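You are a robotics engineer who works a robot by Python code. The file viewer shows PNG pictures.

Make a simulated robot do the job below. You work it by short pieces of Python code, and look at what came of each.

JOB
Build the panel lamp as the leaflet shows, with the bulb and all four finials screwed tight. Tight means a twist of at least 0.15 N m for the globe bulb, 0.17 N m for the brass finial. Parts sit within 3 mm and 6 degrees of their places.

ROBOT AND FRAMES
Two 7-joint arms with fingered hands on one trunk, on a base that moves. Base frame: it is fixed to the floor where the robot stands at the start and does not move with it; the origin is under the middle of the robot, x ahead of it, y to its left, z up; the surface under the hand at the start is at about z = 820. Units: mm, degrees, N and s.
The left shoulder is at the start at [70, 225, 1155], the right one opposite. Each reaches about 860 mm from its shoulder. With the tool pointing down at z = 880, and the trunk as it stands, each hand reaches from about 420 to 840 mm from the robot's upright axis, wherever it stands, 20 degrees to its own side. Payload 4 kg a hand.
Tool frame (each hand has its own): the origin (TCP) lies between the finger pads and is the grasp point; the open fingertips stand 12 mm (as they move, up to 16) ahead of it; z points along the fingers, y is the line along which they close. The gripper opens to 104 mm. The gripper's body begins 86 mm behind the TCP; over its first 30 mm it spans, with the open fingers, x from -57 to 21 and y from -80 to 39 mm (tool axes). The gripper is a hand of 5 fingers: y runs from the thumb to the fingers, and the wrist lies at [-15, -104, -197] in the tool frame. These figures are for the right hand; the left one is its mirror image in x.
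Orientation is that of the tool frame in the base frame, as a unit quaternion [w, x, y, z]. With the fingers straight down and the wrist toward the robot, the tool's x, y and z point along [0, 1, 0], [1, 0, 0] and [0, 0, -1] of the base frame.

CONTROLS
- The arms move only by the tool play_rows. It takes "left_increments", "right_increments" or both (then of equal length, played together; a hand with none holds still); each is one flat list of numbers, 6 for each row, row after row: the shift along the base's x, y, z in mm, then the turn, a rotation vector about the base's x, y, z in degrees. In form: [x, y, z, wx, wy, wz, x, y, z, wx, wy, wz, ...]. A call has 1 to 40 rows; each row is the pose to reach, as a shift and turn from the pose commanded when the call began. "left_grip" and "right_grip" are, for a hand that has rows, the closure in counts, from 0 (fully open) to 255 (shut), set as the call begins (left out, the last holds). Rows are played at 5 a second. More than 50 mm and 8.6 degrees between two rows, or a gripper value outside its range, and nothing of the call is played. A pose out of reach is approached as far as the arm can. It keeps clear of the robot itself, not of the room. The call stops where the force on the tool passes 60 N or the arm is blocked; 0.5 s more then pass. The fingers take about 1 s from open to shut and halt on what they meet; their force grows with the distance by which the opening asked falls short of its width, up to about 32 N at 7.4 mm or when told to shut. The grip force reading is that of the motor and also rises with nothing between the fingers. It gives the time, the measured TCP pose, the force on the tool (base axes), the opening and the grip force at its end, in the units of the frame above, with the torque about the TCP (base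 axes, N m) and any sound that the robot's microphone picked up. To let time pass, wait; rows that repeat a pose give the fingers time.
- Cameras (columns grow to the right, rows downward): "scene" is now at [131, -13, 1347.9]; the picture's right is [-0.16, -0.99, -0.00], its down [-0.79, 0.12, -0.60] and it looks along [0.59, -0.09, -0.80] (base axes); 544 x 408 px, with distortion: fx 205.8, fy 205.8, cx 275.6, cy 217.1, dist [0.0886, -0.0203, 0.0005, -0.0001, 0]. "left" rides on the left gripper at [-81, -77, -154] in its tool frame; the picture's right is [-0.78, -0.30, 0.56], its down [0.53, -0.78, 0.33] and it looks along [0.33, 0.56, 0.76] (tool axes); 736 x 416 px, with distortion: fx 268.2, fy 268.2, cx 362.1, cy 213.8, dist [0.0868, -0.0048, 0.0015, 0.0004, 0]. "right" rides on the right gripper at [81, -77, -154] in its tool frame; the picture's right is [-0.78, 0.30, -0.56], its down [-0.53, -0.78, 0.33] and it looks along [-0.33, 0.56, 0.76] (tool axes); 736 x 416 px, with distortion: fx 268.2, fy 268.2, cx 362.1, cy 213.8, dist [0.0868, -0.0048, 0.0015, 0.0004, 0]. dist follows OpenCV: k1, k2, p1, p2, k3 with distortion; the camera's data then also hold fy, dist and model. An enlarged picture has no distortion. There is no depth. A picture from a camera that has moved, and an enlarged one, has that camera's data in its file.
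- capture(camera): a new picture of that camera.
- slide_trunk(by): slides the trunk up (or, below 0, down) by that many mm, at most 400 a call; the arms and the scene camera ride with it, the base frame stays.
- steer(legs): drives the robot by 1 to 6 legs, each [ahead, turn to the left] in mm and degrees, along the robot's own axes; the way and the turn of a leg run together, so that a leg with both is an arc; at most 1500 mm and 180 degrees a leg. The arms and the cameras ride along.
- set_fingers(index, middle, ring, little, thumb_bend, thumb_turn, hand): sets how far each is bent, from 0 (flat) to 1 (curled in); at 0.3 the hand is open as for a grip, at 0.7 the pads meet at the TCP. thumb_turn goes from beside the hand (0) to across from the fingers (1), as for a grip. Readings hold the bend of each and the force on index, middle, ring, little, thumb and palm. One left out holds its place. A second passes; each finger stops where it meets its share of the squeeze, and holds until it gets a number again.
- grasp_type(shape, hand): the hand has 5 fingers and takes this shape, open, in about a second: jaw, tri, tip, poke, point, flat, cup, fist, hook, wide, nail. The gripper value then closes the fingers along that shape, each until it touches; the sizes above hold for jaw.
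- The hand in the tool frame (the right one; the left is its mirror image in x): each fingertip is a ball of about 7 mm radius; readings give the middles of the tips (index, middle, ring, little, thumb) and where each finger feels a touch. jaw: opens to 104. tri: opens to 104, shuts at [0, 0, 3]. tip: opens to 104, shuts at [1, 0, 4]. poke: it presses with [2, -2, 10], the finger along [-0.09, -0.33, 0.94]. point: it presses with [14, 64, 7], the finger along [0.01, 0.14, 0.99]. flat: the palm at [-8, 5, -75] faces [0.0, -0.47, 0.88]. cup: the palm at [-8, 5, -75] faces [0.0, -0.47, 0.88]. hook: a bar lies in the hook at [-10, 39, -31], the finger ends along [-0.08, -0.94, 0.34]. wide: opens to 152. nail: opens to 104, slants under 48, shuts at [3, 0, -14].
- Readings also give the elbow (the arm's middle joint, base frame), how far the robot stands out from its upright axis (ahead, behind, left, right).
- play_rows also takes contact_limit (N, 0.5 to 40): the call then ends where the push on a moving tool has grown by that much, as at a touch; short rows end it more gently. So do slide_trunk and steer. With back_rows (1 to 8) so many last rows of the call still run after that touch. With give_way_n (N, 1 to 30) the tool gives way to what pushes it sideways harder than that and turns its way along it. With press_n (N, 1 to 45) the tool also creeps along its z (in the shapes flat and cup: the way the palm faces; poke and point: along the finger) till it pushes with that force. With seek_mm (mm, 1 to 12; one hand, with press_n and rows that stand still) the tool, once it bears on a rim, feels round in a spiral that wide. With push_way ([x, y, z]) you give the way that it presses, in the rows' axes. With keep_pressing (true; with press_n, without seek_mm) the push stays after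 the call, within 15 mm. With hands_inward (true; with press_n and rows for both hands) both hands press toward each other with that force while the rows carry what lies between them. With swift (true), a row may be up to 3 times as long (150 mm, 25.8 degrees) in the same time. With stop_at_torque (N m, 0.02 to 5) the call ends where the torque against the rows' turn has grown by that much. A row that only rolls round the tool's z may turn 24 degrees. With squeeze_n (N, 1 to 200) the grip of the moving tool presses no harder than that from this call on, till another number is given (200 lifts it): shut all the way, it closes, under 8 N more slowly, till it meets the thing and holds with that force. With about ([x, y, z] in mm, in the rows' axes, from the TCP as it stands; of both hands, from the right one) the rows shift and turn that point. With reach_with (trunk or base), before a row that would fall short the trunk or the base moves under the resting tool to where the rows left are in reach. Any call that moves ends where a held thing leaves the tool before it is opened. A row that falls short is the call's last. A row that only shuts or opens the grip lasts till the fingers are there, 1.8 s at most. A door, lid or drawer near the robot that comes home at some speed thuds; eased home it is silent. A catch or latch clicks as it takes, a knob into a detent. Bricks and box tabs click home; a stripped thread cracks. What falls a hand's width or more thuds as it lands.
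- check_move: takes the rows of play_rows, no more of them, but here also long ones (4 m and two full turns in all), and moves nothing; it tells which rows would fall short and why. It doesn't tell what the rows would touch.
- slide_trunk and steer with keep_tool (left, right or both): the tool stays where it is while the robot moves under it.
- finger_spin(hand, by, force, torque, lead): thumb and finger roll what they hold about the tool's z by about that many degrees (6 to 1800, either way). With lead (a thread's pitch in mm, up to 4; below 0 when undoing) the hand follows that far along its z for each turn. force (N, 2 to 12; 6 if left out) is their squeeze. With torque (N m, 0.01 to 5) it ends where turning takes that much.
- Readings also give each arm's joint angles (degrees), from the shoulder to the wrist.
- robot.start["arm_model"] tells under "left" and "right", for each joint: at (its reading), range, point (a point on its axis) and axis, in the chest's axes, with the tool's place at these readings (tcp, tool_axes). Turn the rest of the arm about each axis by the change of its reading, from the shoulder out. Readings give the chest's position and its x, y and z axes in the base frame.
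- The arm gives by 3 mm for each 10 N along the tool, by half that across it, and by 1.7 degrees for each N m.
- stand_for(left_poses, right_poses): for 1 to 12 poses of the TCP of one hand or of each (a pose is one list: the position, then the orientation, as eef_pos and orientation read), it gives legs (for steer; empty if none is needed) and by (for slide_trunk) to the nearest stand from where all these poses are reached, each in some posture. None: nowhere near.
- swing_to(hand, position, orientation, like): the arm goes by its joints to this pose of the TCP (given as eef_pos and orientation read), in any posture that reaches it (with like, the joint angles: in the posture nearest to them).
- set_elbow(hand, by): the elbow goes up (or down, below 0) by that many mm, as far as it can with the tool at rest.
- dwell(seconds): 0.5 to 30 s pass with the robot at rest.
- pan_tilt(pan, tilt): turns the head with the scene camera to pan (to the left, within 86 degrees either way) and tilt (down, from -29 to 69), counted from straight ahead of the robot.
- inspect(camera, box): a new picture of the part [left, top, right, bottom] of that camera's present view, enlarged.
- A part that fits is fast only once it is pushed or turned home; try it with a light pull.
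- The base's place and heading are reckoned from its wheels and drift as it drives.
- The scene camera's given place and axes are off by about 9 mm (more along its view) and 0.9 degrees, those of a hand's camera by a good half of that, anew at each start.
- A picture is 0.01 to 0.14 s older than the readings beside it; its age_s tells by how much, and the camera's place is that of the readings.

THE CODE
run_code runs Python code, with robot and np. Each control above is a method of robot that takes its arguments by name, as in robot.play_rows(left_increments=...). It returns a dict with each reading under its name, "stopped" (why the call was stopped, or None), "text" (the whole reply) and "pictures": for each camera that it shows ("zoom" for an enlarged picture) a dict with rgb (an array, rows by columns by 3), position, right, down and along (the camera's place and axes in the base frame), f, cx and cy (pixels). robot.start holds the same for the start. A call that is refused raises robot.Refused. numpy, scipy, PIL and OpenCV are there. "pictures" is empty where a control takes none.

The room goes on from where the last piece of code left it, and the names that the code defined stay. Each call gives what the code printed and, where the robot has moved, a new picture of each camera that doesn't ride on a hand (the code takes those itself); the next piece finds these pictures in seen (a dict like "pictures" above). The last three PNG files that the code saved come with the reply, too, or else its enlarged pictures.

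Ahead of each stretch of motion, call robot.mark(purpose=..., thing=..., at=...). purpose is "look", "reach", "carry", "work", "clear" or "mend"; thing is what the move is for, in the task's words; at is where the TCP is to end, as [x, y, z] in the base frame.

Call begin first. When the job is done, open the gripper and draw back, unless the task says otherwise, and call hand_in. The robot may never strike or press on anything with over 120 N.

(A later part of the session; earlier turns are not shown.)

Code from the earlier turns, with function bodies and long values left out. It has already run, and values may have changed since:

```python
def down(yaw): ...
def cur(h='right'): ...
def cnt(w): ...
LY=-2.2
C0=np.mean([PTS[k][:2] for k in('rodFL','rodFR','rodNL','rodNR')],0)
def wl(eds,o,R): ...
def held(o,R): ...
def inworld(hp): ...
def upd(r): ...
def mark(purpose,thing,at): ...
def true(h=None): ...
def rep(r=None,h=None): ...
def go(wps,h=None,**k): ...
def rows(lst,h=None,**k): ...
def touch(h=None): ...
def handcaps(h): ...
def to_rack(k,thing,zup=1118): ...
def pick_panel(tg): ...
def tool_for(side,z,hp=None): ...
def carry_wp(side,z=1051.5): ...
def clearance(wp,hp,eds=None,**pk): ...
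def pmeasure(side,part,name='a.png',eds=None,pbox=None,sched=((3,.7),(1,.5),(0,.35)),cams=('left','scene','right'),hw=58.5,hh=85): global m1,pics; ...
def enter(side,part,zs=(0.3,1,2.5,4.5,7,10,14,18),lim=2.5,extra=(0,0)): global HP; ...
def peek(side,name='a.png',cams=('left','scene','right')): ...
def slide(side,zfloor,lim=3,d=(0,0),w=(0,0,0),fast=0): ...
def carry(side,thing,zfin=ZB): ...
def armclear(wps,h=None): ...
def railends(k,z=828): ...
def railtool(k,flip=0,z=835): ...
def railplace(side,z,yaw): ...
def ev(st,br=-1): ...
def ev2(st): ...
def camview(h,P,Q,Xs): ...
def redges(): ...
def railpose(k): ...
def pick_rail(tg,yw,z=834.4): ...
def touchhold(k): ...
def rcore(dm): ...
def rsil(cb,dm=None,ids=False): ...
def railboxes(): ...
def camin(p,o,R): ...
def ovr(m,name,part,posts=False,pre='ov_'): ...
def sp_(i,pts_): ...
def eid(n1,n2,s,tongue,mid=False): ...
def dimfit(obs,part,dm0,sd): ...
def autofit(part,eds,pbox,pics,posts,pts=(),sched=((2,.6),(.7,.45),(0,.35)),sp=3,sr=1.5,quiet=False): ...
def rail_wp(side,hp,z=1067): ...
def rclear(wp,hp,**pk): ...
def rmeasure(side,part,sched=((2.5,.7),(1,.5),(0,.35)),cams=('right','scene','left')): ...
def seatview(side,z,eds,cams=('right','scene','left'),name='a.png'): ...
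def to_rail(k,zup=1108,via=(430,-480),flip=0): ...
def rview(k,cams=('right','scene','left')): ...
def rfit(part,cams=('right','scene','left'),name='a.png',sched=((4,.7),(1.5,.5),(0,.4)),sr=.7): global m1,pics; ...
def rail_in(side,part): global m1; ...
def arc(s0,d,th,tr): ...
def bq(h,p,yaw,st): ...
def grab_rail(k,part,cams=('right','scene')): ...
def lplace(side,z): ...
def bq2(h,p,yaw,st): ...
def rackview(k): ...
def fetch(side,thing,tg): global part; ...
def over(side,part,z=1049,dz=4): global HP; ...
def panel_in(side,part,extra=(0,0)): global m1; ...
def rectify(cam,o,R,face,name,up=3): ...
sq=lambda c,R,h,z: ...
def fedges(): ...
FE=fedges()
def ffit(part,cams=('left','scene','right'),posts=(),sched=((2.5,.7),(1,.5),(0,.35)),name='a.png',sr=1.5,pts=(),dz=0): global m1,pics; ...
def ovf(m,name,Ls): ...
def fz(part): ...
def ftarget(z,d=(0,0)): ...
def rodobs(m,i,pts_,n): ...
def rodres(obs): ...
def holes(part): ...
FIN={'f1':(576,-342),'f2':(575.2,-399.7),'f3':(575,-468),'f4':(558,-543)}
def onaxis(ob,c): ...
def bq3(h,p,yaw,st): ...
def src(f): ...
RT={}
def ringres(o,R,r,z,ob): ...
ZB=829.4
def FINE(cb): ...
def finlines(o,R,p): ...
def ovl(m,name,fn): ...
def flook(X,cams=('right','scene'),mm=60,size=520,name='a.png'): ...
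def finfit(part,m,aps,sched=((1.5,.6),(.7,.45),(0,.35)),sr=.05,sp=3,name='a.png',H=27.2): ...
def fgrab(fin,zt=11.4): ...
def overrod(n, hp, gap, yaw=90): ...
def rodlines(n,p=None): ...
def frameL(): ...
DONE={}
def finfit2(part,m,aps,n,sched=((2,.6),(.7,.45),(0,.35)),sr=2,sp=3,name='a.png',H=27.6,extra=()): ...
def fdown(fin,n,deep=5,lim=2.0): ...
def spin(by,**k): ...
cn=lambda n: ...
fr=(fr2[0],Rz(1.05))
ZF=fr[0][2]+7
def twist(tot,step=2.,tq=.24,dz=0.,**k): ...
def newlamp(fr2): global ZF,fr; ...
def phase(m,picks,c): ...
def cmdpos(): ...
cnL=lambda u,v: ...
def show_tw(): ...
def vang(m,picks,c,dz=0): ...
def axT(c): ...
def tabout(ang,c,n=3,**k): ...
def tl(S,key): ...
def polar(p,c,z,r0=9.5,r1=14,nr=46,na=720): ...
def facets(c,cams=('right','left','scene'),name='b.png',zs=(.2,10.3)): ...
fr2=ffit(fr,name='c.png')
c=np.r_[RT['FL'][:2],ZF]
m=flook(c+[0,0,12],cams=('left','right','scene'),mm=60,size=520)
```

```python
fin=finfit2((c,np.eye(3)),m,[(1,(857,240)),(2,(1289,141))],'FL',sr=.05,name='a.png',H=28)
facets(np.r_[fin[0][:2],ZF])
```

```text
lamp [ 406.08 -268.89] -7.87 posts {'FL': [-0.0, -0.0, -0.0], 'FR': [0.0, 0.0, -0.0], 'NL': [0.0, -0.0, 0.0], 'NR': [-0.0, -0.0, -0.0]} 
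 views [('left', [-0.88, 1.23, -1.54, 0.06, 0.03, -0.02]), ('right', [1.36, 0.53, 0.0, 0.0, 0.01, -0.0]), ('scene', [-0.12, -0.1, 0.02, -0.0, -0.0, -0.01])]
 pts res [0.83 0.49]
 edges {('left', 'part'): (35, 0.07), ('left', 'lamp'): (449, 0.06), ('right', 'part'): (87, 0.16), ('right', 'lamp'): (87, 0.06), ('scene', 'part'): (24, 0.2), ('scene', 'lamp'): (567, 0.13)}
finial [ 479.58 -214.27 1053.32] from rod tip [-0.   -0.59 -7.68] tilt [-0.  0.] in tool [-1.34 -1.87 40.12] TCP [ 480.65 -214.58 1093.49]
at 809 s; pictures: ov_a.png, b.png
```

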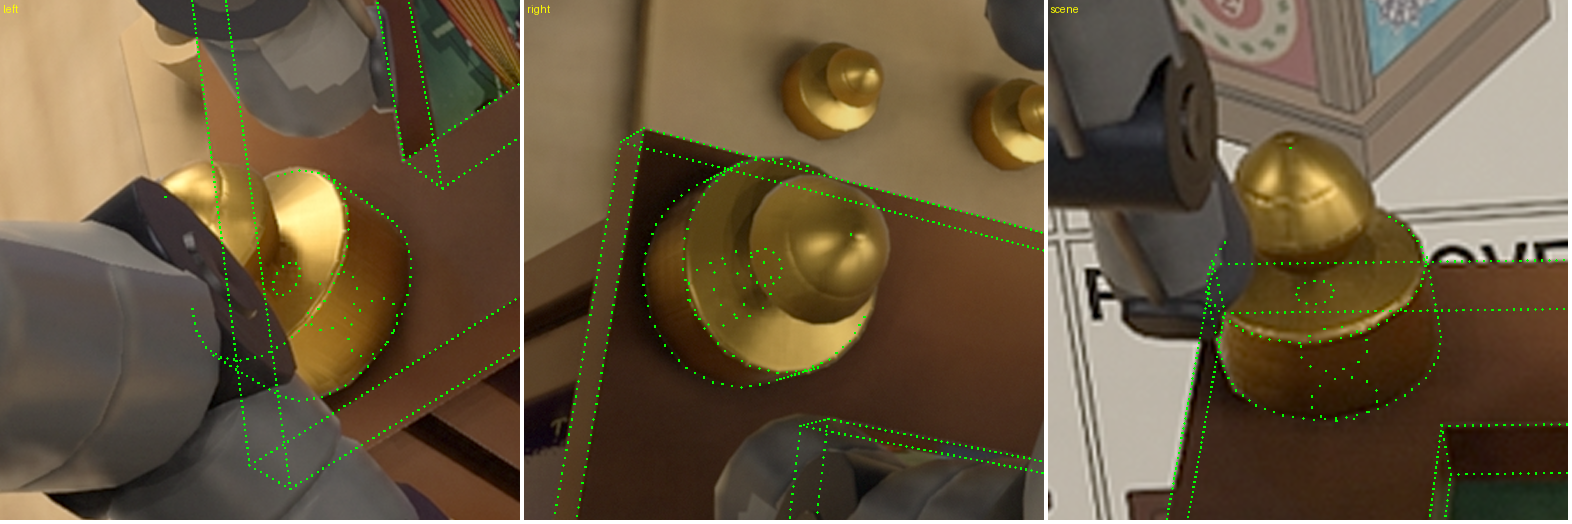

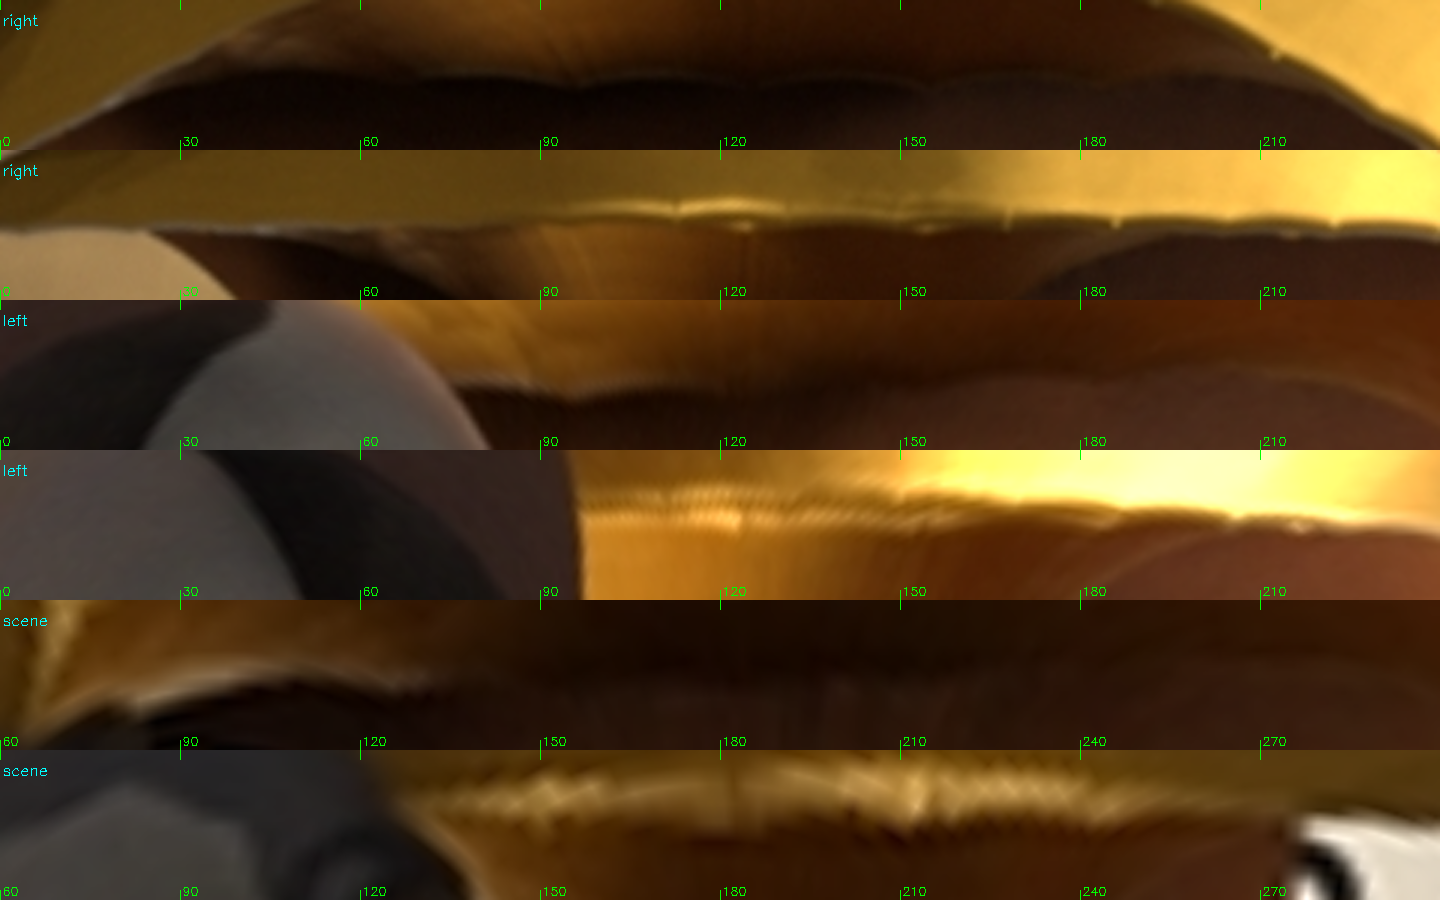

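```python
DONE['FL']=np.r_[fin[0][:2],ZF]; print(FIN)
f3=np.r_[FIN['f3'][:2],ZB] if 'f3' in FIN else None
P=cmdpos()
wps=[(P+[2,-6,26],down(-15)),(np.array([510,-330,1125.]),down(30)),(np.array([560,-470,1050.]),down(78)),(f3+[0,0,50],down(90))]
go(wps,check=True); armclear(wps)
for n in('f2','f1'):
    for yw in(85,90,100,110):
        print(n,yw,end=' '); armclear(wps[:3]+[(np.r_[FIN[n][:2],ZB+11],down(yw))])
```

```text
{'f1': (np.float64(576.22), np.float64(-342.66)), 'f2': (np.float64(573.75), np.float64(-400.7)), 'f3': (np.float64(581.39), np.float64(-482.67)), 'f4': (np.float64(556.55), np.float64(-544.36))}
20 rows: every row is in reach
right fingertips at the last pose, as now bent (base frame): [[576.0, -440.0, 875.0], [594.0, -440.0, 875.0], [610.0, -475.0, 934.0], [621.0, -477.0, 941.0], [585.0, -499.0, 876.0]]
q [ 75.  31. -79.  42. 116. -78. -87.] wrist [ 596. -587. 1076.] elbow [ 290. -618. 1120.] forearm axis to rod tips {'FL': 384, 'FR': 259, 'NL': 417, 'NR': 292} camera {'FL': 348, 'FR': 223, 'NL': 395, 'NR': 290}
f2 85 q [ 71.  28. -81.  52. 113. -65. -74.] wrist [ 580. -506. 1037.] elbow [ 291. -604. 1098.] forearm axis to rod tips {'FL': 310, 'FR': 193, 'NL': 367, 'NR': 252} camera {'FL': 265, 'FR': 146, 'NL': 314, 'NR': 222}
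f2 90 q [ 71.  26. -80.  47. 114. -70. -80.] wrist [ 589. -505. 1037.] elbow [ 297. -592. 1098.] forearm axis to rod tips {'FL': 311, 'FR': 192, 'NL': 365, 'NR': 247} camera {'FL': 273, 'FR': 154, 'NL': 323, 'NR': 231}
f2 100 q [ 72.  21. -80.  37. 115. -78. -92.] wrist [ 607. -501. 1037.] elbow [ 309. -564. 1101.] forearm axis to rod tips {'FL': 307, 'FR': 185, 'NL': 352, 'NR': 230} camera {'FL': 286, 'FR': 169, 'NL': 341, 'NR': 250}
f2 110 q [  74.   13.  -81.   23.  115.  -87. -106.] wrist [ 623. -493. 1037.] elbow [ 322. -521. 1107.] forearm axis to rod tips {'FL': 292, 'FR': 166, 'NL': 323, 'NR': 198} camera {'FL': 298, 'FR': 183, 'NL': 357, 'NR': 268}
f1 85 q [ 71.  23. -82.  51. 111. -63. -69.] wrist [ 582. -448. 1037.] elbow [ 304. -574. 1096.] forearm axis to rod tips {'FL': 257, 'FR': 146, 'NL': 325, 'NR': 215} camera {'FL': 210, 'FR': 100, 'NL': 265, 'NR': 191}
f1 90 q [ 72.  20. -81.  47. 112. -67. -75.] wrist [ 591. -447. 1037.] elbow [ 308. -561. 1097.] forearm axis to rod tips {'FL': 259, 'FR': 146, 'NL': 323, 'NR': 211} camera {'FL': 217, 'FR': 107, 'NL': 275, 'NR': 200}
f1 100 q [ 73.  15. -81.  36. 114. -75. -88.] wrist [ 609. -442. 1037.] elbow [ 318. -531. 1100.] forearm axis to rod tips {'FL': 257, 'FR': 139, 'NL': 312, 'NR': 195} camera {'FL': 231, 'FR': 122, 'NL': 293, 'NR': 218}
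f1 110 q [  74.    6.  -81.   19.  115.  -85. -103.] wrist [ 626. -435. 1037.] elbow [ 327. -482. 1107.] forearm axis to rod tips {'FL': 242, 'FR': 118, 'NL': 281, 'NR': 160} camera {'FL': 243, 'FR': 137, 'NL': 310, 'NR': 236}
at 809 s; pictures: scene
```

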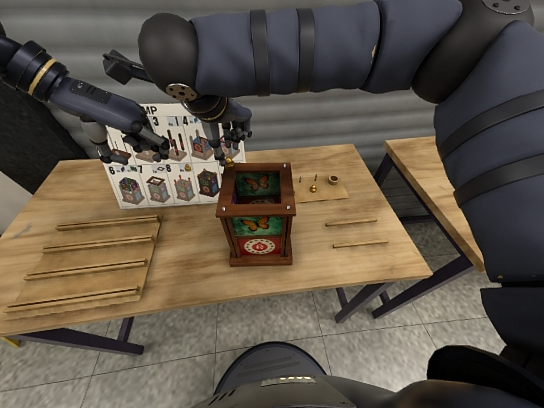

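```python
mark('reach','brass finial',f3+[0,0,11.4])
go(wps,base=(P,cur('right')[1]),grip=cnt(60))
upd(robot.grasp_type(shape='tip',hand='right')); rep()
m=flook(f3+[0,0,12],cams=('right','scene'),mm=60,size=520)
ovl(m,'a.png',lambda p:finlines(f3,np.eye(3),p))
```

```text
t=813.1 stop=None pos=[ 578.99 -483.88  879.  ] ypr=[90.02 -0.12 -0.11] F=[-0.3, -0.3, -0.1] T=[-0.01, -0.01, 0.02] open=58.0 gf=0.1 ff=[0.1, 0.0, 0.0, 0.1, 0.1, 0.0] q=[73, 31, -76, 43, 113, -79, -86] chest=1195.6
   > right joints allow a turn about the tool's z of: [220.0, -10.0]
t=814.0 stop=None pos=[ 579.19 -483.88  878.7 ] ypr=[90.02 -0.12 -0.11] F=[-0.3, -0.5, -0.3] T=[-0.02, -0.03, 0.01] open=94.9 gf=0.1 ff=[0.0, 0.0, 0.0, 0.0, 0.0, 0.1] q=[73, 31, -76, 43, 113, -78, -86] chest=1195.6
at 814 s; pictures: scene, a.png, ov_a.png
```

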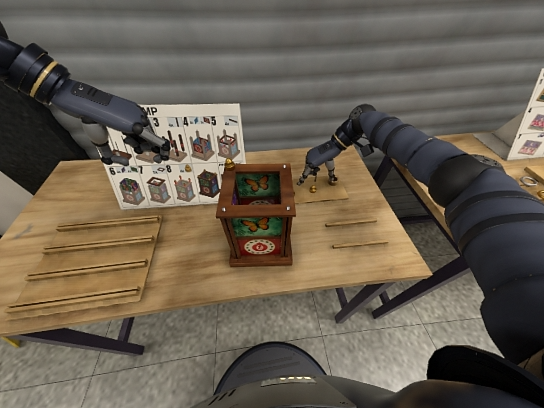

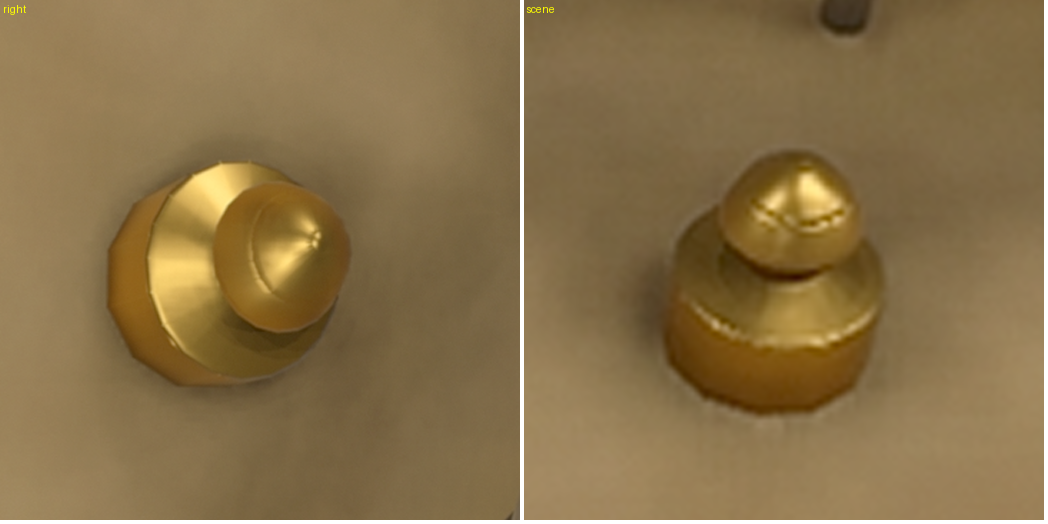

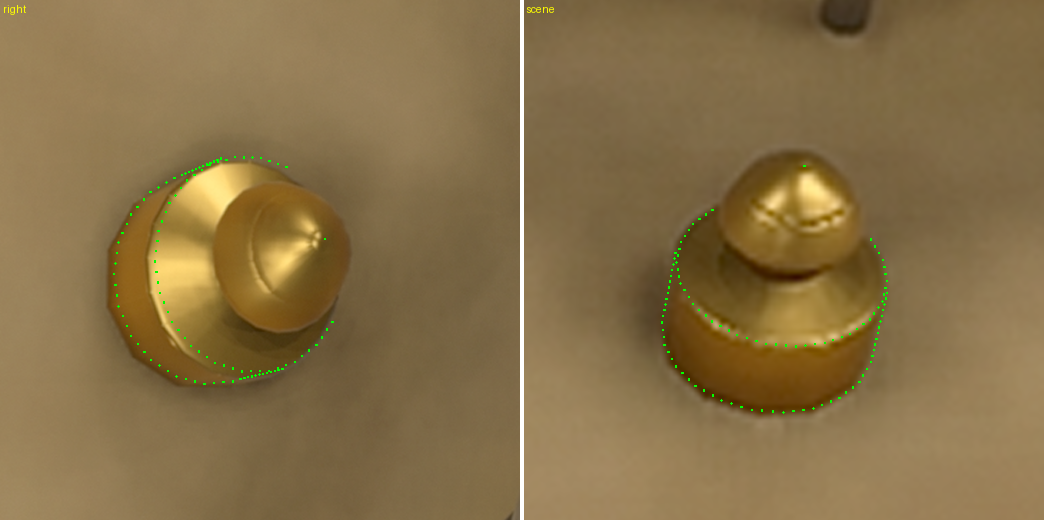

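```python
fin=finfit((f3,np.eye(3)),m,[(0,(318,241)),(1,(803,163))])
def fpick(fin,zt=12.0):
    hp=held(*fin)[0]; P,Q=true(); d=Q@(hp-[0,-1.0,zt]); print('move',d.round(2))
    fs=[(0.3,.03),(.7,.12),(1,.35),(1,.6),(1,.8),(1,.94),(1,1),(1,1)]
    rows([[d[0]*a,d[1]*a,d[2]*b] for a,b in fs],grip=cnt(36)); touch()
fpick(fin)
m=flook(fin[0]+[0,0,12],cams=('right','scene'),mm=60,size=520,name='b.png')
ovl(m,'b.png',lambda p:finlines(*fin,p)); print(held(*fin)[0])
```

```text
lamp [ 406.08 -268.89] -7.87 posts {'FL': [-0.0, -0.0, -0.0], 'FR': [0.0, 0.0, -0.0], 'NL': [-0.0, -0.0, 0.0], 'NR': [-0.0, -0.0, -0.0]} 
 views [('right', [0.48, 0.56, 0.37, 0.02, 0.0, 0.0]), ('scene', [-0.03, -0.03, -0.02, -0.0, 0.0, -0.0])]
 pts res [0.25 0.09]
 edges {('right', 'part'): (95, 0.08), ('scene', 'part'): (30, 0.18)}
finial [ 581.62 -482.66  828.67] axis [-0.  0.  1.] in tool [-1.74  0.55 50.28] axis [-0. -0. -1.] TCP [ 579.69 -483.07  878.94]
move [  1.88   1.45 -38.28]
t=818.7 stop=None pos=[ 583.31 -482.03  841.  ] ypr=[90.02 -0.12 -0.11] F=[-0.2, 0.6, 0.0] T=[-0.01, 0.0, -0.01] open=35.1 gf=0.0 ff=[0.1, 0.0, 0.1, 0.0, 0.0, 0.0] q=[70, 27, -75, 36, 113, -78, -91] chest=1195.6
   > right joints allow a turn about the tool's z of: [210.0, -10.0]
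['right_fingertips: [[0.6, 23.8, 3.4], [-8.8, -3.8, -47.2], [-25.1, -6.9, -56.1], [-36.2, -7.7, -61.9], [0.1, -25.8, 3.7]]']
[ 1.37 -1.12 11.68]
at 819 s; pictures: scene, ov_a.png, b.png, ov_b.png
```

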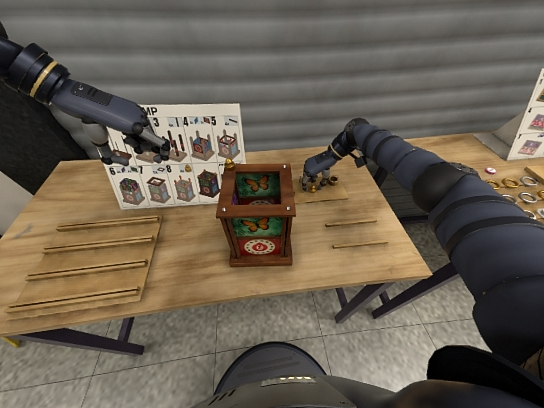

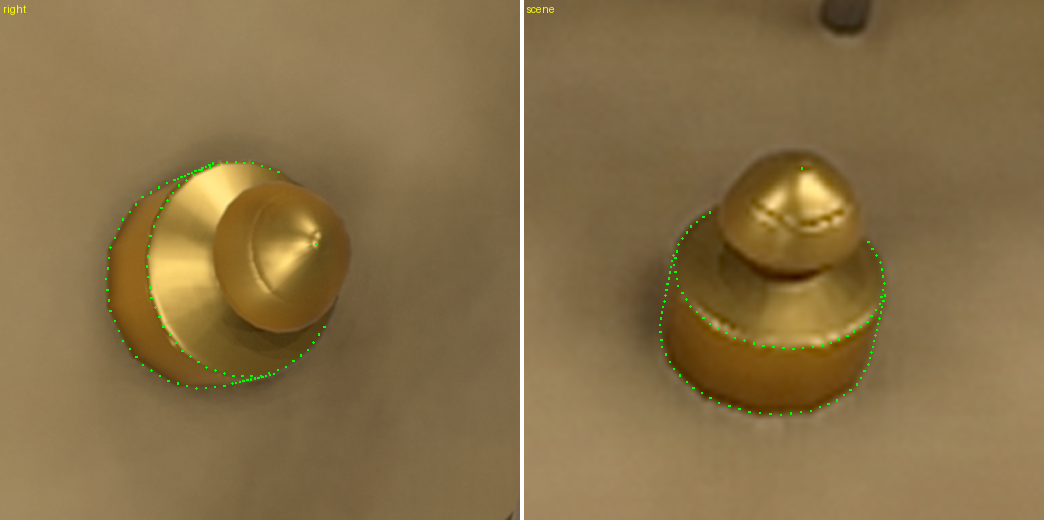

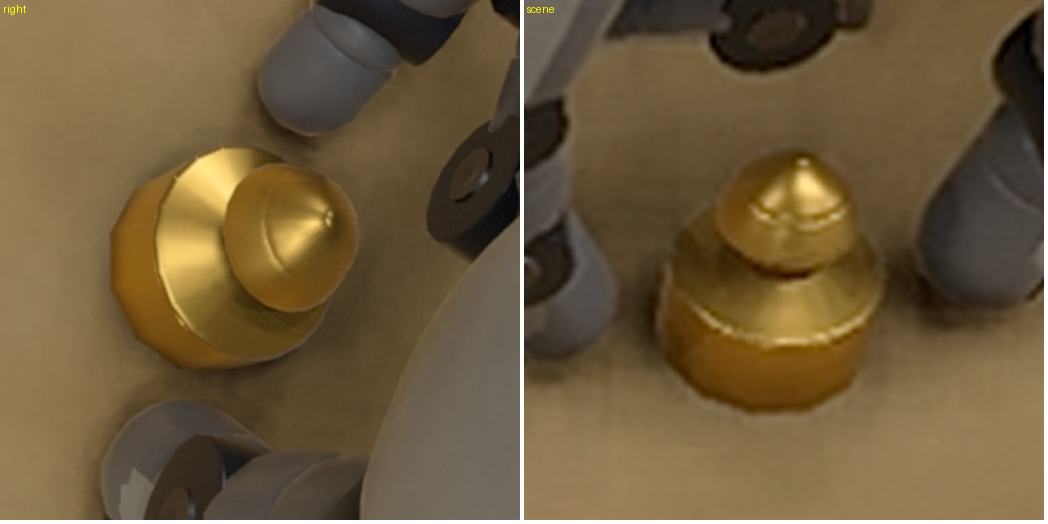

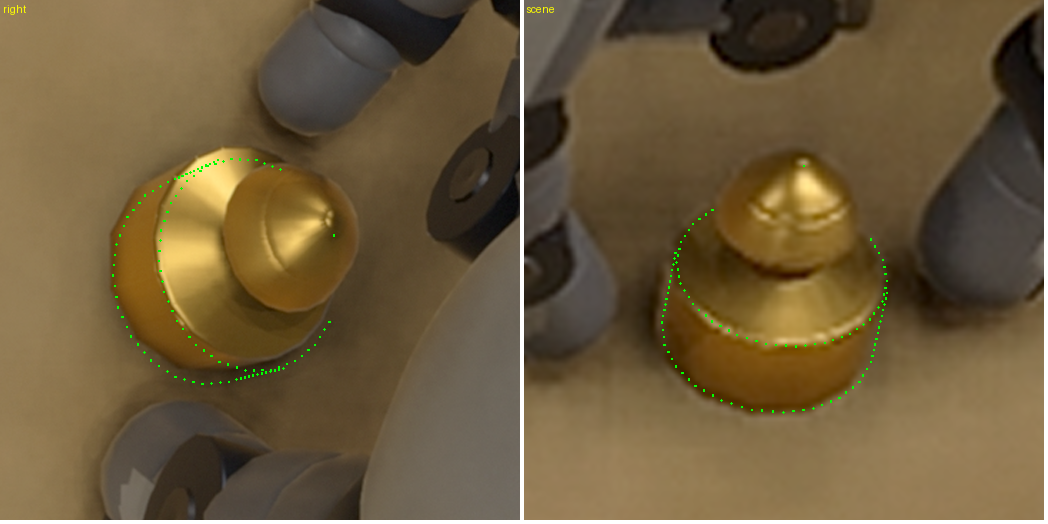

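```python
fin=finfit(fin,m,[(0,(329,218)),(1,(802,162))],name='b.png',H=27.6)
hp=held(*fin)[0]
if abs(hp[0])<1.3 and 10.8<hp[2]<13:
    rows([[0,0,0]]*2,grip=255,squeeze_n=6); touch()
    m=flook(fin[0]+[0,0,12],cams=('right','scene'),mm=60,size=520,name='a.png')
```

```text
lamp [ 406.08 -268.89] -7.87 posts {'FL': [-0.0, -0.0, -0.0], 'FR': [0.0, 0.0, -0.0], 'NL': [-0.0, -0.0, 0.0], 'NR': [-0.0, -0.0, -0.0]} 
 views [('right', [0.41, -0.62, 0.6, 0.01, 0.01, 0.0]), ('scene', [-0.03, 0.04, -0.04, 0.0, 0.0, 0.0])]
 pts res [0.6  0.18]
 edges {('right', 'part'): (88, 0.12), ('scene', 'part'): (30, 0.18)}
finial [ 581.36 -481.97  828.53] axis [-0.  0.  1.] in tool [ 1.71 -0.33 11.77] axis [-0. -0. -1.] TCP [ 583.04 -481.62  840.3 ]
at 819 s; pictures: ov_b.png
```

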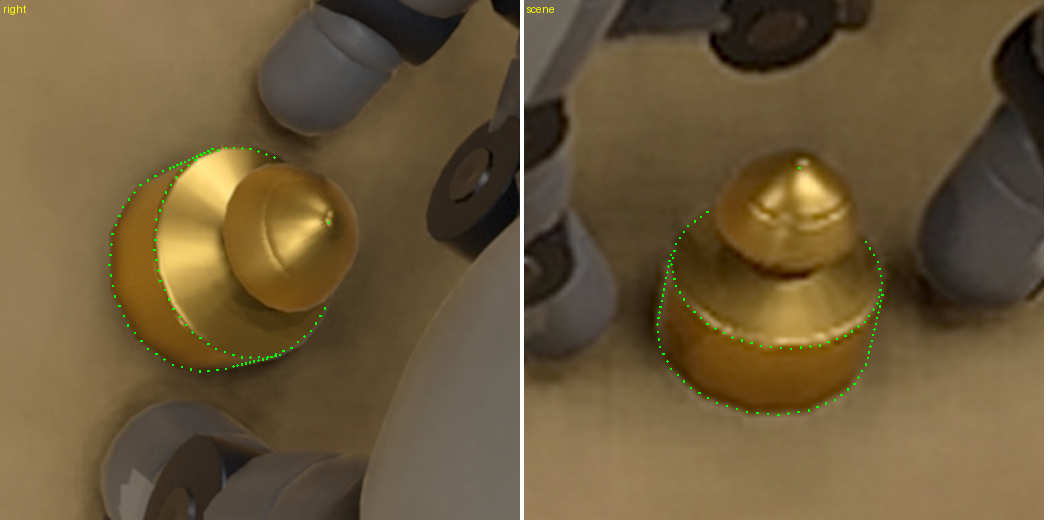

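```python
rows([[-1.6,0.4,0]]*4+[[-1.6,0.4,0]]*4,grip=255,squeeze_n=6); touch()
m=flook(fin[0]+[0,0,12],cams=('right','scene'),mm=60,size=520,name='a.png')
```

```text
t=820.8 stop=None pos=[ 580.32 -481.49  839.4 ] ypr=[90.02 -0.12 -0.11] F=[0.7, 0.4, 0.2] T=[-0.01, 0.01, -0.01] open=22.7 gf=5.9 ff=[4.8, 0.0, 0.0, 0.0, 4.6, 0.1] q=[70, 28, -75, 37, 113, -77, -91] chest=1195.6
   > right joints allow a turn about the tool's z of: [210.0, -10.0]
['right_fingertips: [[0.4, 15.7, 4.1], [-9.5, -3.1, -55.3], [-24.9, -6.3, -63.5], [-35.6, -6.2, -68.5], [0.4, -17.2, 2.8]]', 'right_touch: [[-0.2, 11.6, 3.5], -, -, -, [1.2, -11.8, 1.3]]']
at 821 s; pictures: scene, a.png
```

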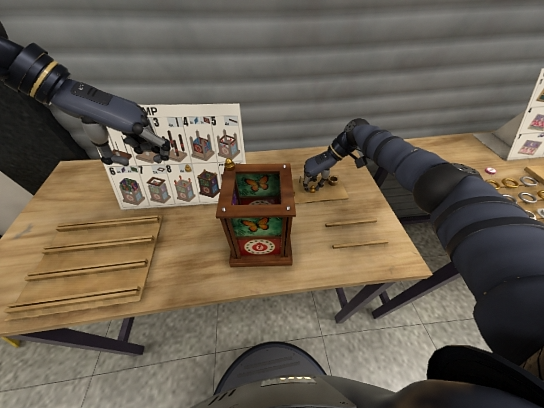

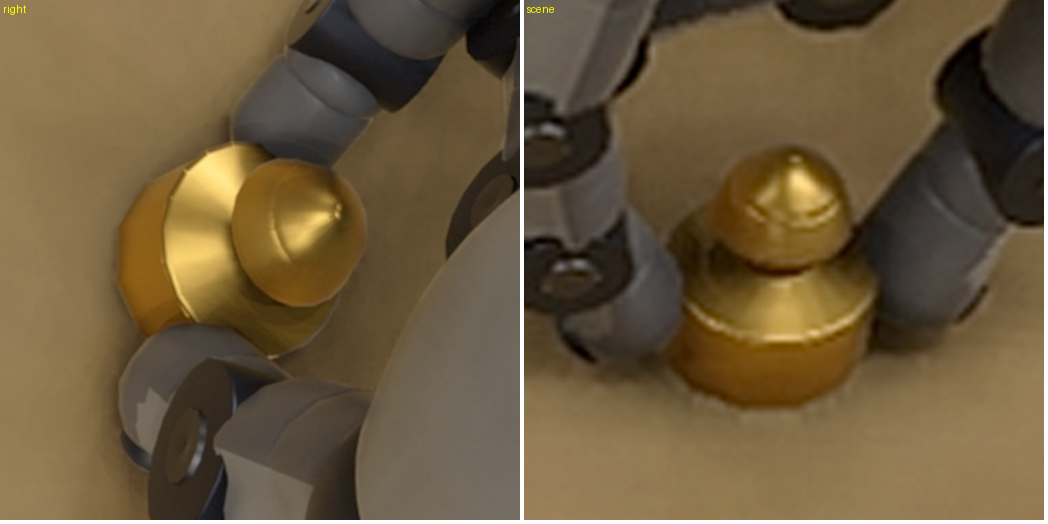

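```python
fin=finfit(fin,m,[(0,(338,212)),(1,(794,156))],name='a.png',H=27.6,sr=2)
hp=held(*fin)
for yw in(45,60,75,90):
    wps=[(true()[0]+[-2,0,70],down(90)),(np.array([530,-480,1060.]),down(88)),(np.array([420,-320,1125.]),down((yw+85)/2)),(overrod('NL',hp,38,yw)[0]+[4,-8,0],down(yw)),overrod('NL',hp,8,yw)]
    print(yw,end=' '); armclear(wps)
```

```text
lamp [ 406.08 -268.89] -7.87 posts {'FL': [-0.0, -0.0, -0.0], 'FR': [0.0, 0.0, -0.0], 'NL': [-0.0, -0.0, 0.0], 'NR': [-0.0, -0.0, -0.0]} 
 views [('right', [0.32, -0.53, 0.73, 0.0, 0.01, -0.0]), ('scene', [-0.02, 0.03, -0.05, 0.0, 0.0, 0.0])]
 pts res [0.31 0.16]
 edges {('right', 'part'): (66, 0.13), ('scene', 'part'): (19, 0.13)}
finial [ 581.75 -480.69  829.09] axis [-0.03  0.01  1.  ] in tool [-0.4   0.87 11.31] axis [ 0.02  0.01 -1.  ] TCP [ 581.32 -481.53  840.41]
45 q [102.  25. -86. 123.  74. -70.  57.] wrist [ 287. -280. 1277.] elbow [ 307. -590. 1263.] forearm axis to rod tips {'FL': 297, 'FR': 273, 'NL': 241, 'NR': 218} camera {'FL': 298, 'FR': 320, 'NL': 207, 'NR': 237}
60 q [ 99.  28. -84. 120.  81. -64.  37.] wrist [ 311. -294. 1277.] elbow [ 305. -603. 1247.] forearm axis to rod tips {'FL': 286, 'FR': 260, 'NL': 241, 'NR': 214} camera {'FL': 295, 'FR': 305, 'NL': 207, 'NR': 221}
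75 q [ 96.  28. -81. 116.  91. -62.  14.] wrist [ 338. -301. 1277.] elbow [ 306. -607. 1231.] forearm axis to rod tips {'FL': 273, 'FR': 246, 'NL': 241, 'NR': 211} camera {'FL': 288, 'FR': 287, 'NL': 207, 'NR': 205}
90 q [ 93.  27. -79. 110. 102. -64.  -7.] wrist [ 365. -301. 1277.] elbow [ 310. -600. 1216.] forearm axis to rod tips {'FL': 260, 'FR': 231, 'NL': 241, 'NR': 208} camera {'FL': 279, 'FR': 268, 'NL': 207, 'NR': 192}
at 821 s; pictures: ov_a.png
```

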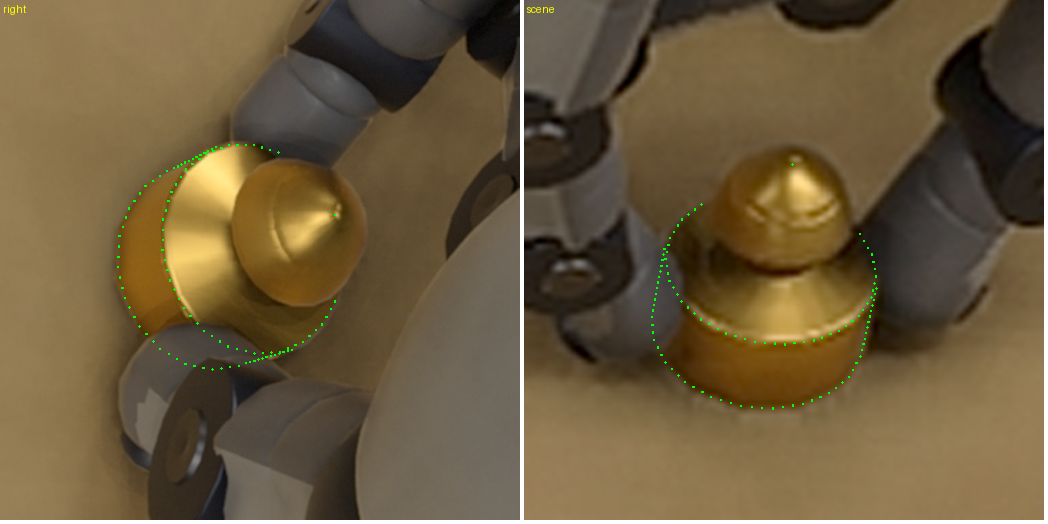

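```python
mark('carry','brass finial',RT['NL']+[0,0,8])
go(wps,hold=1); touch()
fin=inworld(hp)
m=flook(RT['NL']+[0,0,14],cams=('left','right','scene'),mm=70,size=520,name='a.png')
ovl(m,'a.png',lambda p:finlines(*fin,p)+rodlines('NL')+wl(FE,*fr))
```

```text
t=824.6 stop=None pos=[ 349.74 -196.07 1081.5 ] ypr=[90.02  0.23  0.11] F=[0.7, -0.3, -0.4] T=[0.01, -0.02, 0.0] open=22.7 gf=6.0 ff=[4.6, 0.0, 0.0, 0.0, 4.5, 0.0] q=[96, 28, -81, 110, 104, -62, -8] chest=1189.3
   > right joints allow a turn about the tool's z of: [180.0, -160.0]
['right_fingertips: [[0.4, 15.7, 4.1], [-8.1, -2.1, -59.1], [-24.9, -4.9, -65.3], [-37.4, -5.0, -70.8], [0.4, -17.2, 2.8]]', 'right_touch: [[0.1, 12.1, 2.7], -, -, -, [0.9, -10.7, 1.8]]']
at 825 s; pictures: scene, a.png, ov_a.png
```

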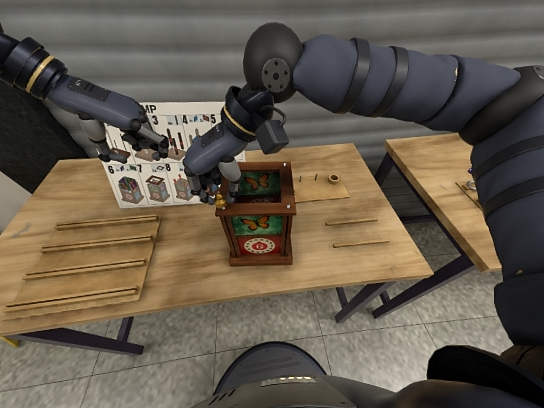

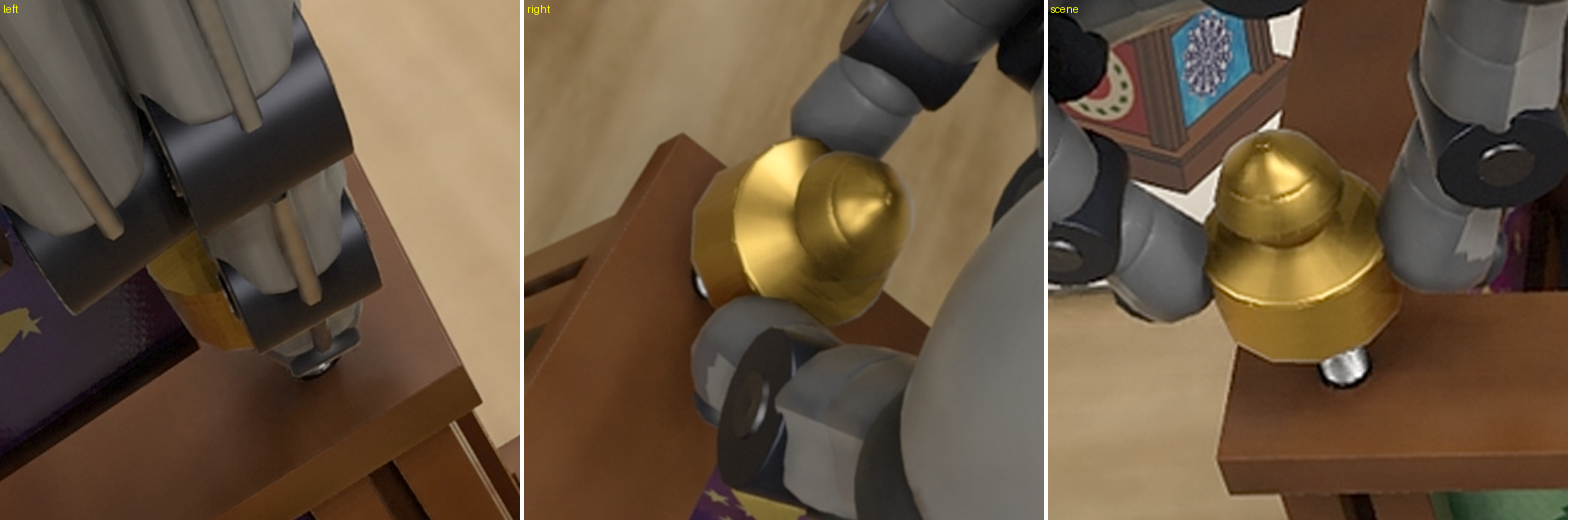

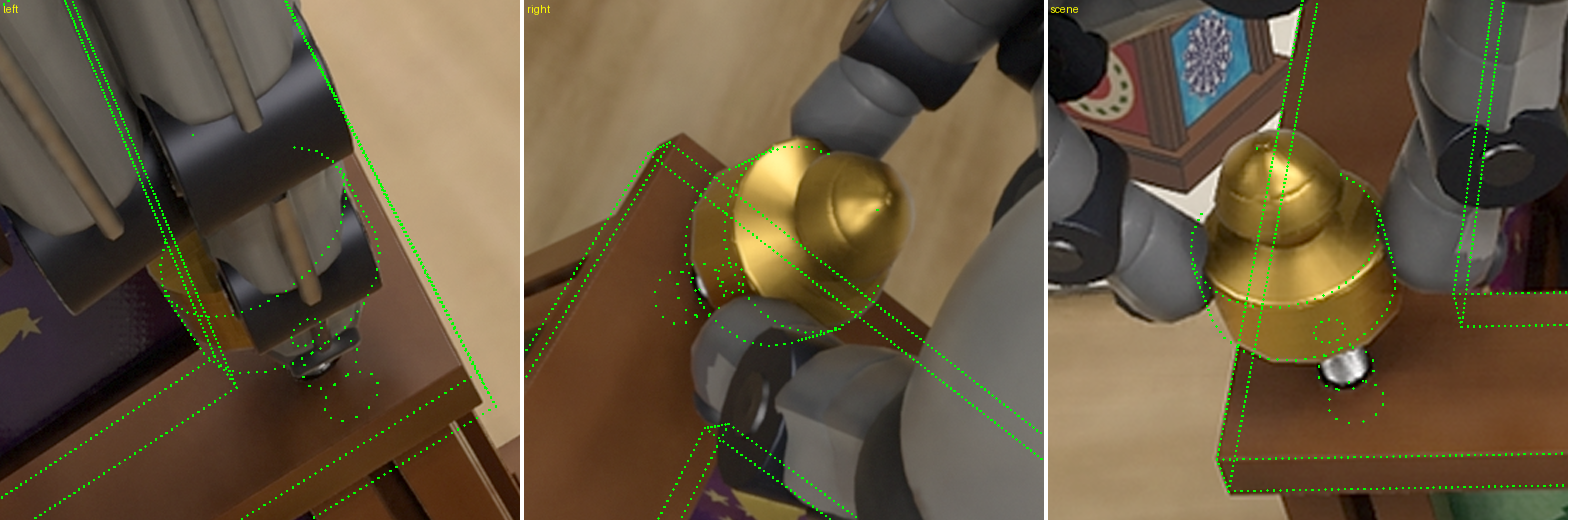

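```python
m2=flook(RT['NL']+[0,0,14],cams=('right','scene'),mm=70,size=520,name='a.png')
fin=finfit2(fin,m2,[(0,(888-524,198)),(1,(1263-524,147))],'NL',name='a.png',H=28)
```

```text
lamp [ 406.08 -268.89] -7.87 posts {'FL': [-0.0, -0.0, -0.0], 'FR': [0.0, 0.0, -0.0], 'NL': [-0.0, -0.0, 0.0], 'NR': [-0.0, -0.0, -0.0]} 
 views [('right', [-0.68, -1.9, -0.9, -0.02, -0.03, 0.02]), ('scene', [0.0, -0.13, -0.03, -0.0, -0.0, -0.01])]
 pts res [0.07 0.11]
 edges {('right', 'part'): (29, 0.09), ('right', 'lamp'): (96, 0.07), ('scene', 'part'): (18, 0.12), ('scene', 'lamp'): (420, 0.13)}
finial [ 349.67 -195.45 1070.41] from rod tip [-1.15  0.28  9.41] tilt [-2.3  0.8] in tool [-0.28  0.33 10.66] TCP [ 349.39 -195.81 1081.07]
at 825 s; pictures: a.png, ov_a.png
```

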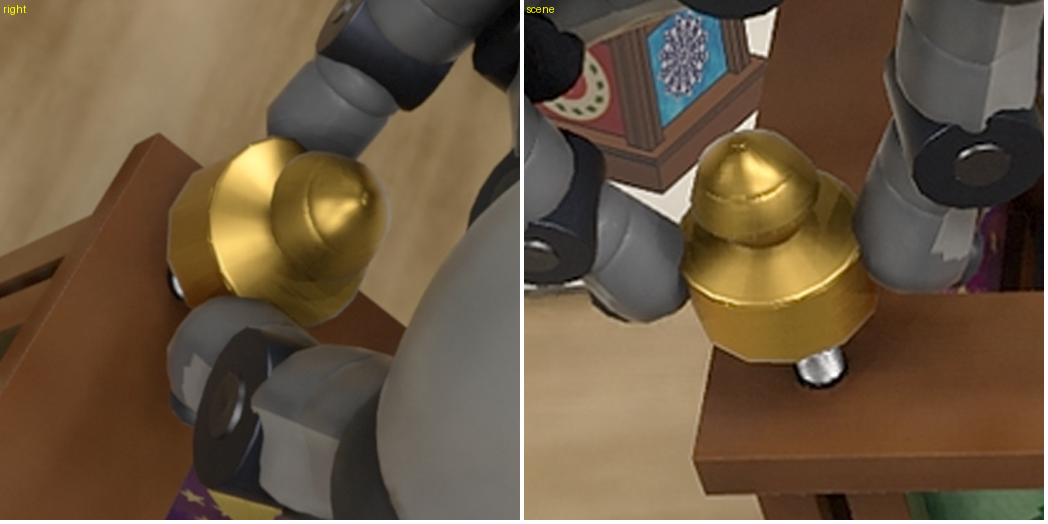

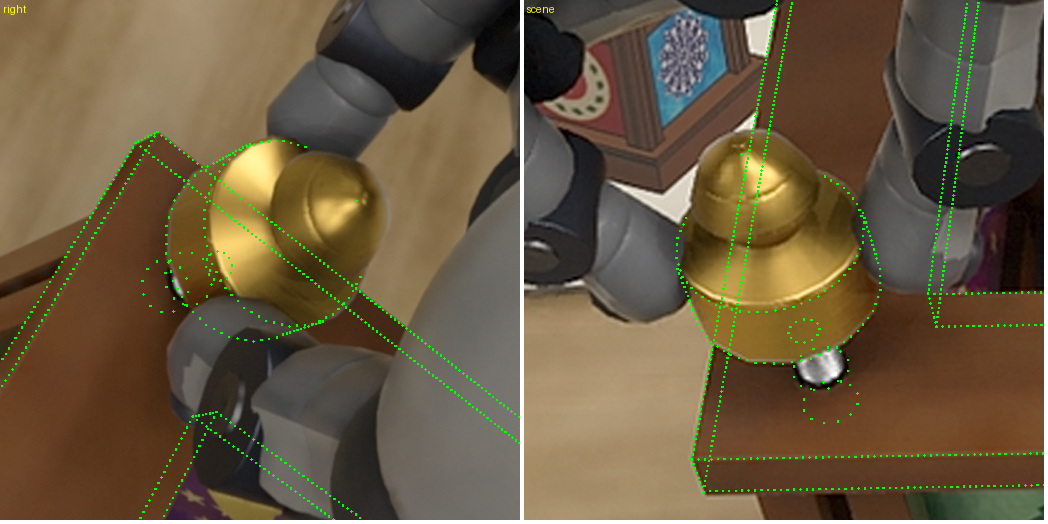

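```python
hp=held(*fin)
r=fdown(fin,'NL'); fin=inworld(hp); print(fin[0]-RT['NL'])
m2=flook(RT['NL']+[0,0,8],cams=('right','scene'),mm=60,size=520,name='a.png')
```

```text
t=827.2 stop=stopped in row 9 (right hand): the force on the tool changed by as much as was asked; the commanded pose now lies on the row's line, as far along as the tool got pos=[ 351.43 -197.29 1067.5 ] ypr=[90.02  0.34  0.11] F=[-0.3, -0.5, 1.1] T=[0.02, 0.07, 0.01] open=22.8 gf=5.9 ff=[4.8, 0.0, 0.1, 0.0, 4.9, 0.0] q=[95, 28, -82, 110, 103, -61, -9] chest=1189.3
   > right joints allow a turn about the tool's z of: [180.0, -160.0]
   > stopped in row 9 (right hand): the force on the tool changed by as much as was asked; the commanded pose now lies on the row's line, as far along as the tool got
['right_fingertips: [[0.4, 15.7, 4.1], [-8.1, -2.1, -59.1], [-24.9, -4.9, -65.3], [-37.4, -5.0, -70.8], [0.4, -17.2, 2.8]]', 'right_touch: [[0.4, 11.9, 3.2], -, -, -, [2.6, -10.8, 2.0]]']
[ 1.1  -0.41 -4.39]
at 827 s; pictures: scene, a.png
```

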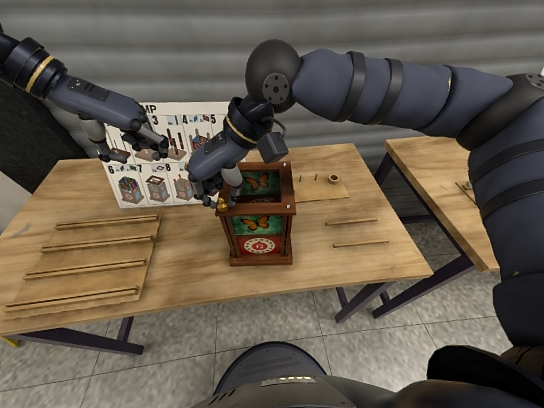

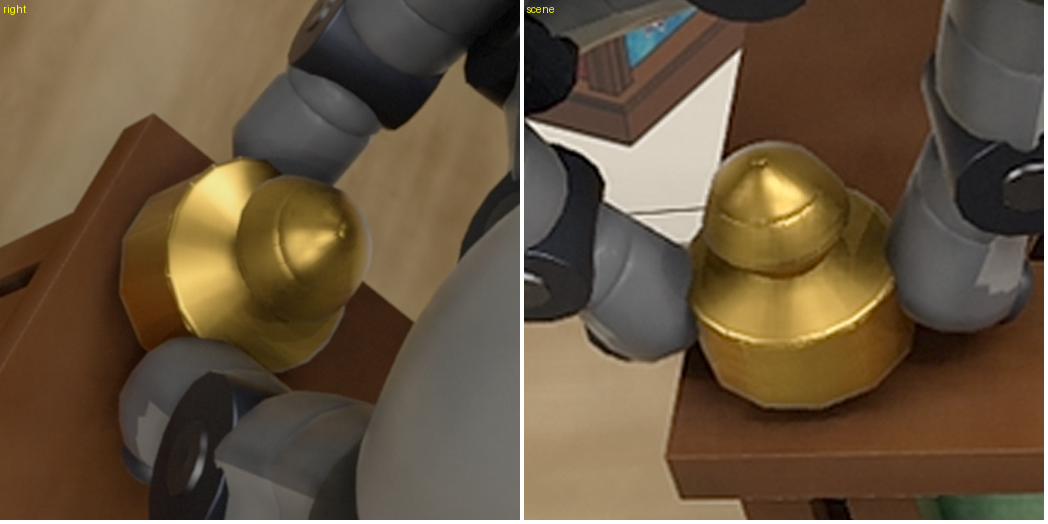

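```python
fin=finfit2(fin,m2,[(0,(342,230)),(1,(759,162))],'NL',name='a.png',H=28); print(cmdpos()-np.r_[RT['NL'][:2],ZF])
```

```text
lamp [ 406.08 -268.89] -7.87 posts {'FL': [-0.0, -0.0, -0.0], 'FR': [0.0, 0.0, -0.0], 'NL': [-0.0, -0.0, 0.0], 'NR': [-0.0, -0.0, -0.0]} 
 views [('right', [-0.52, -0.79, 0.23, -0.02, -0.03, 0.02]), ('scene', [-0.06, -0.13, -0.03, -0.0, -0.0, -0.01])]
 pts res [0.06 0.01]
 edges {('right', 'part'): (42, 0.15), ('right', 'lamp'): (76, 0.08), ('scene', 'part'): (23, 0.17), ('scene', 'lamp'): (413, 0.16)}
finial [ 351.45 -196.57 1057.22] from rod tip [ 0.63 -0.84 -3.78] tilt [-2.4  0.2] in tool [-0.09 -0.07 10.03] TCP [ 351.34 -196.53 1067.25]
[ 0.7   0.09 14.63]
at 827 s; pictures: scene, ov_a.png
```

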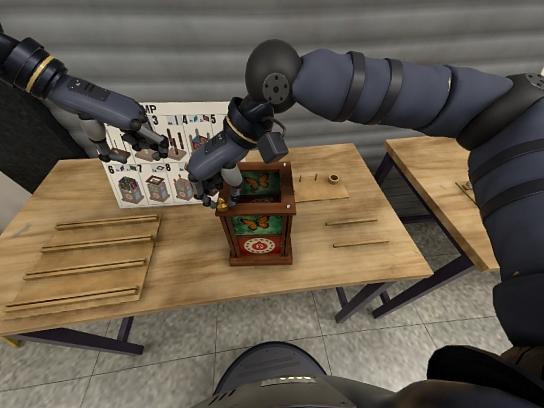

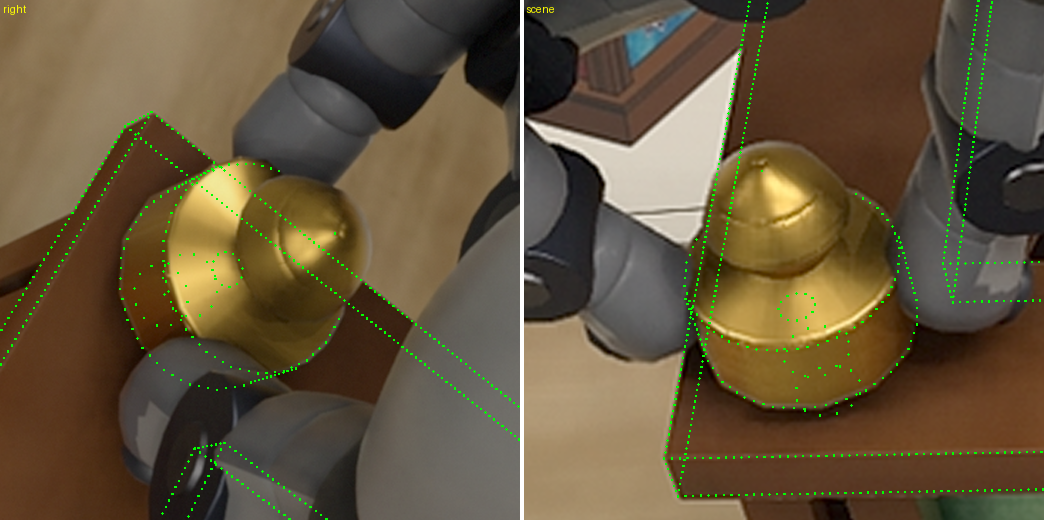

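```python
mark('work','brass finial',np.r_[RT['NL'][:2],ZF+13])
r=spin(720,force=6,lead=0.3)
m2=flook(RT['NL']+[0,0,6],cams=('right','scene'),mm=60,size=520,name='a.png')
```

```text
t=861.3 stop=None pos=[ 351.93 -197.   1067.2 ] ypr=[90.02  0.23  0.11] F=[-0.5, -0.5, 0.4] T=[0.0, 0.0, 0.01] open=29.7 gf=0.0 ff=[0.1, 0.0, 0.0, 0.1, 0.0, 0.0] q=[95, 28, -82, 110, 103, -61, -9] chest=1189.3
   > fingers rolled: 723.0
   > strokes: 17
['right_fingertips: [[5.3, 20.9, 3.9], [-7.5, -2.9, -51.5], [-24.8, -5.8, -58.9], [-36.7, -6.1, -65.4], [-3.5, -19.6, 3.3]]']
{'fingers rolled': 723.0, 'strokes': 17} []
at 861 s; pictures: scene, a.png
```

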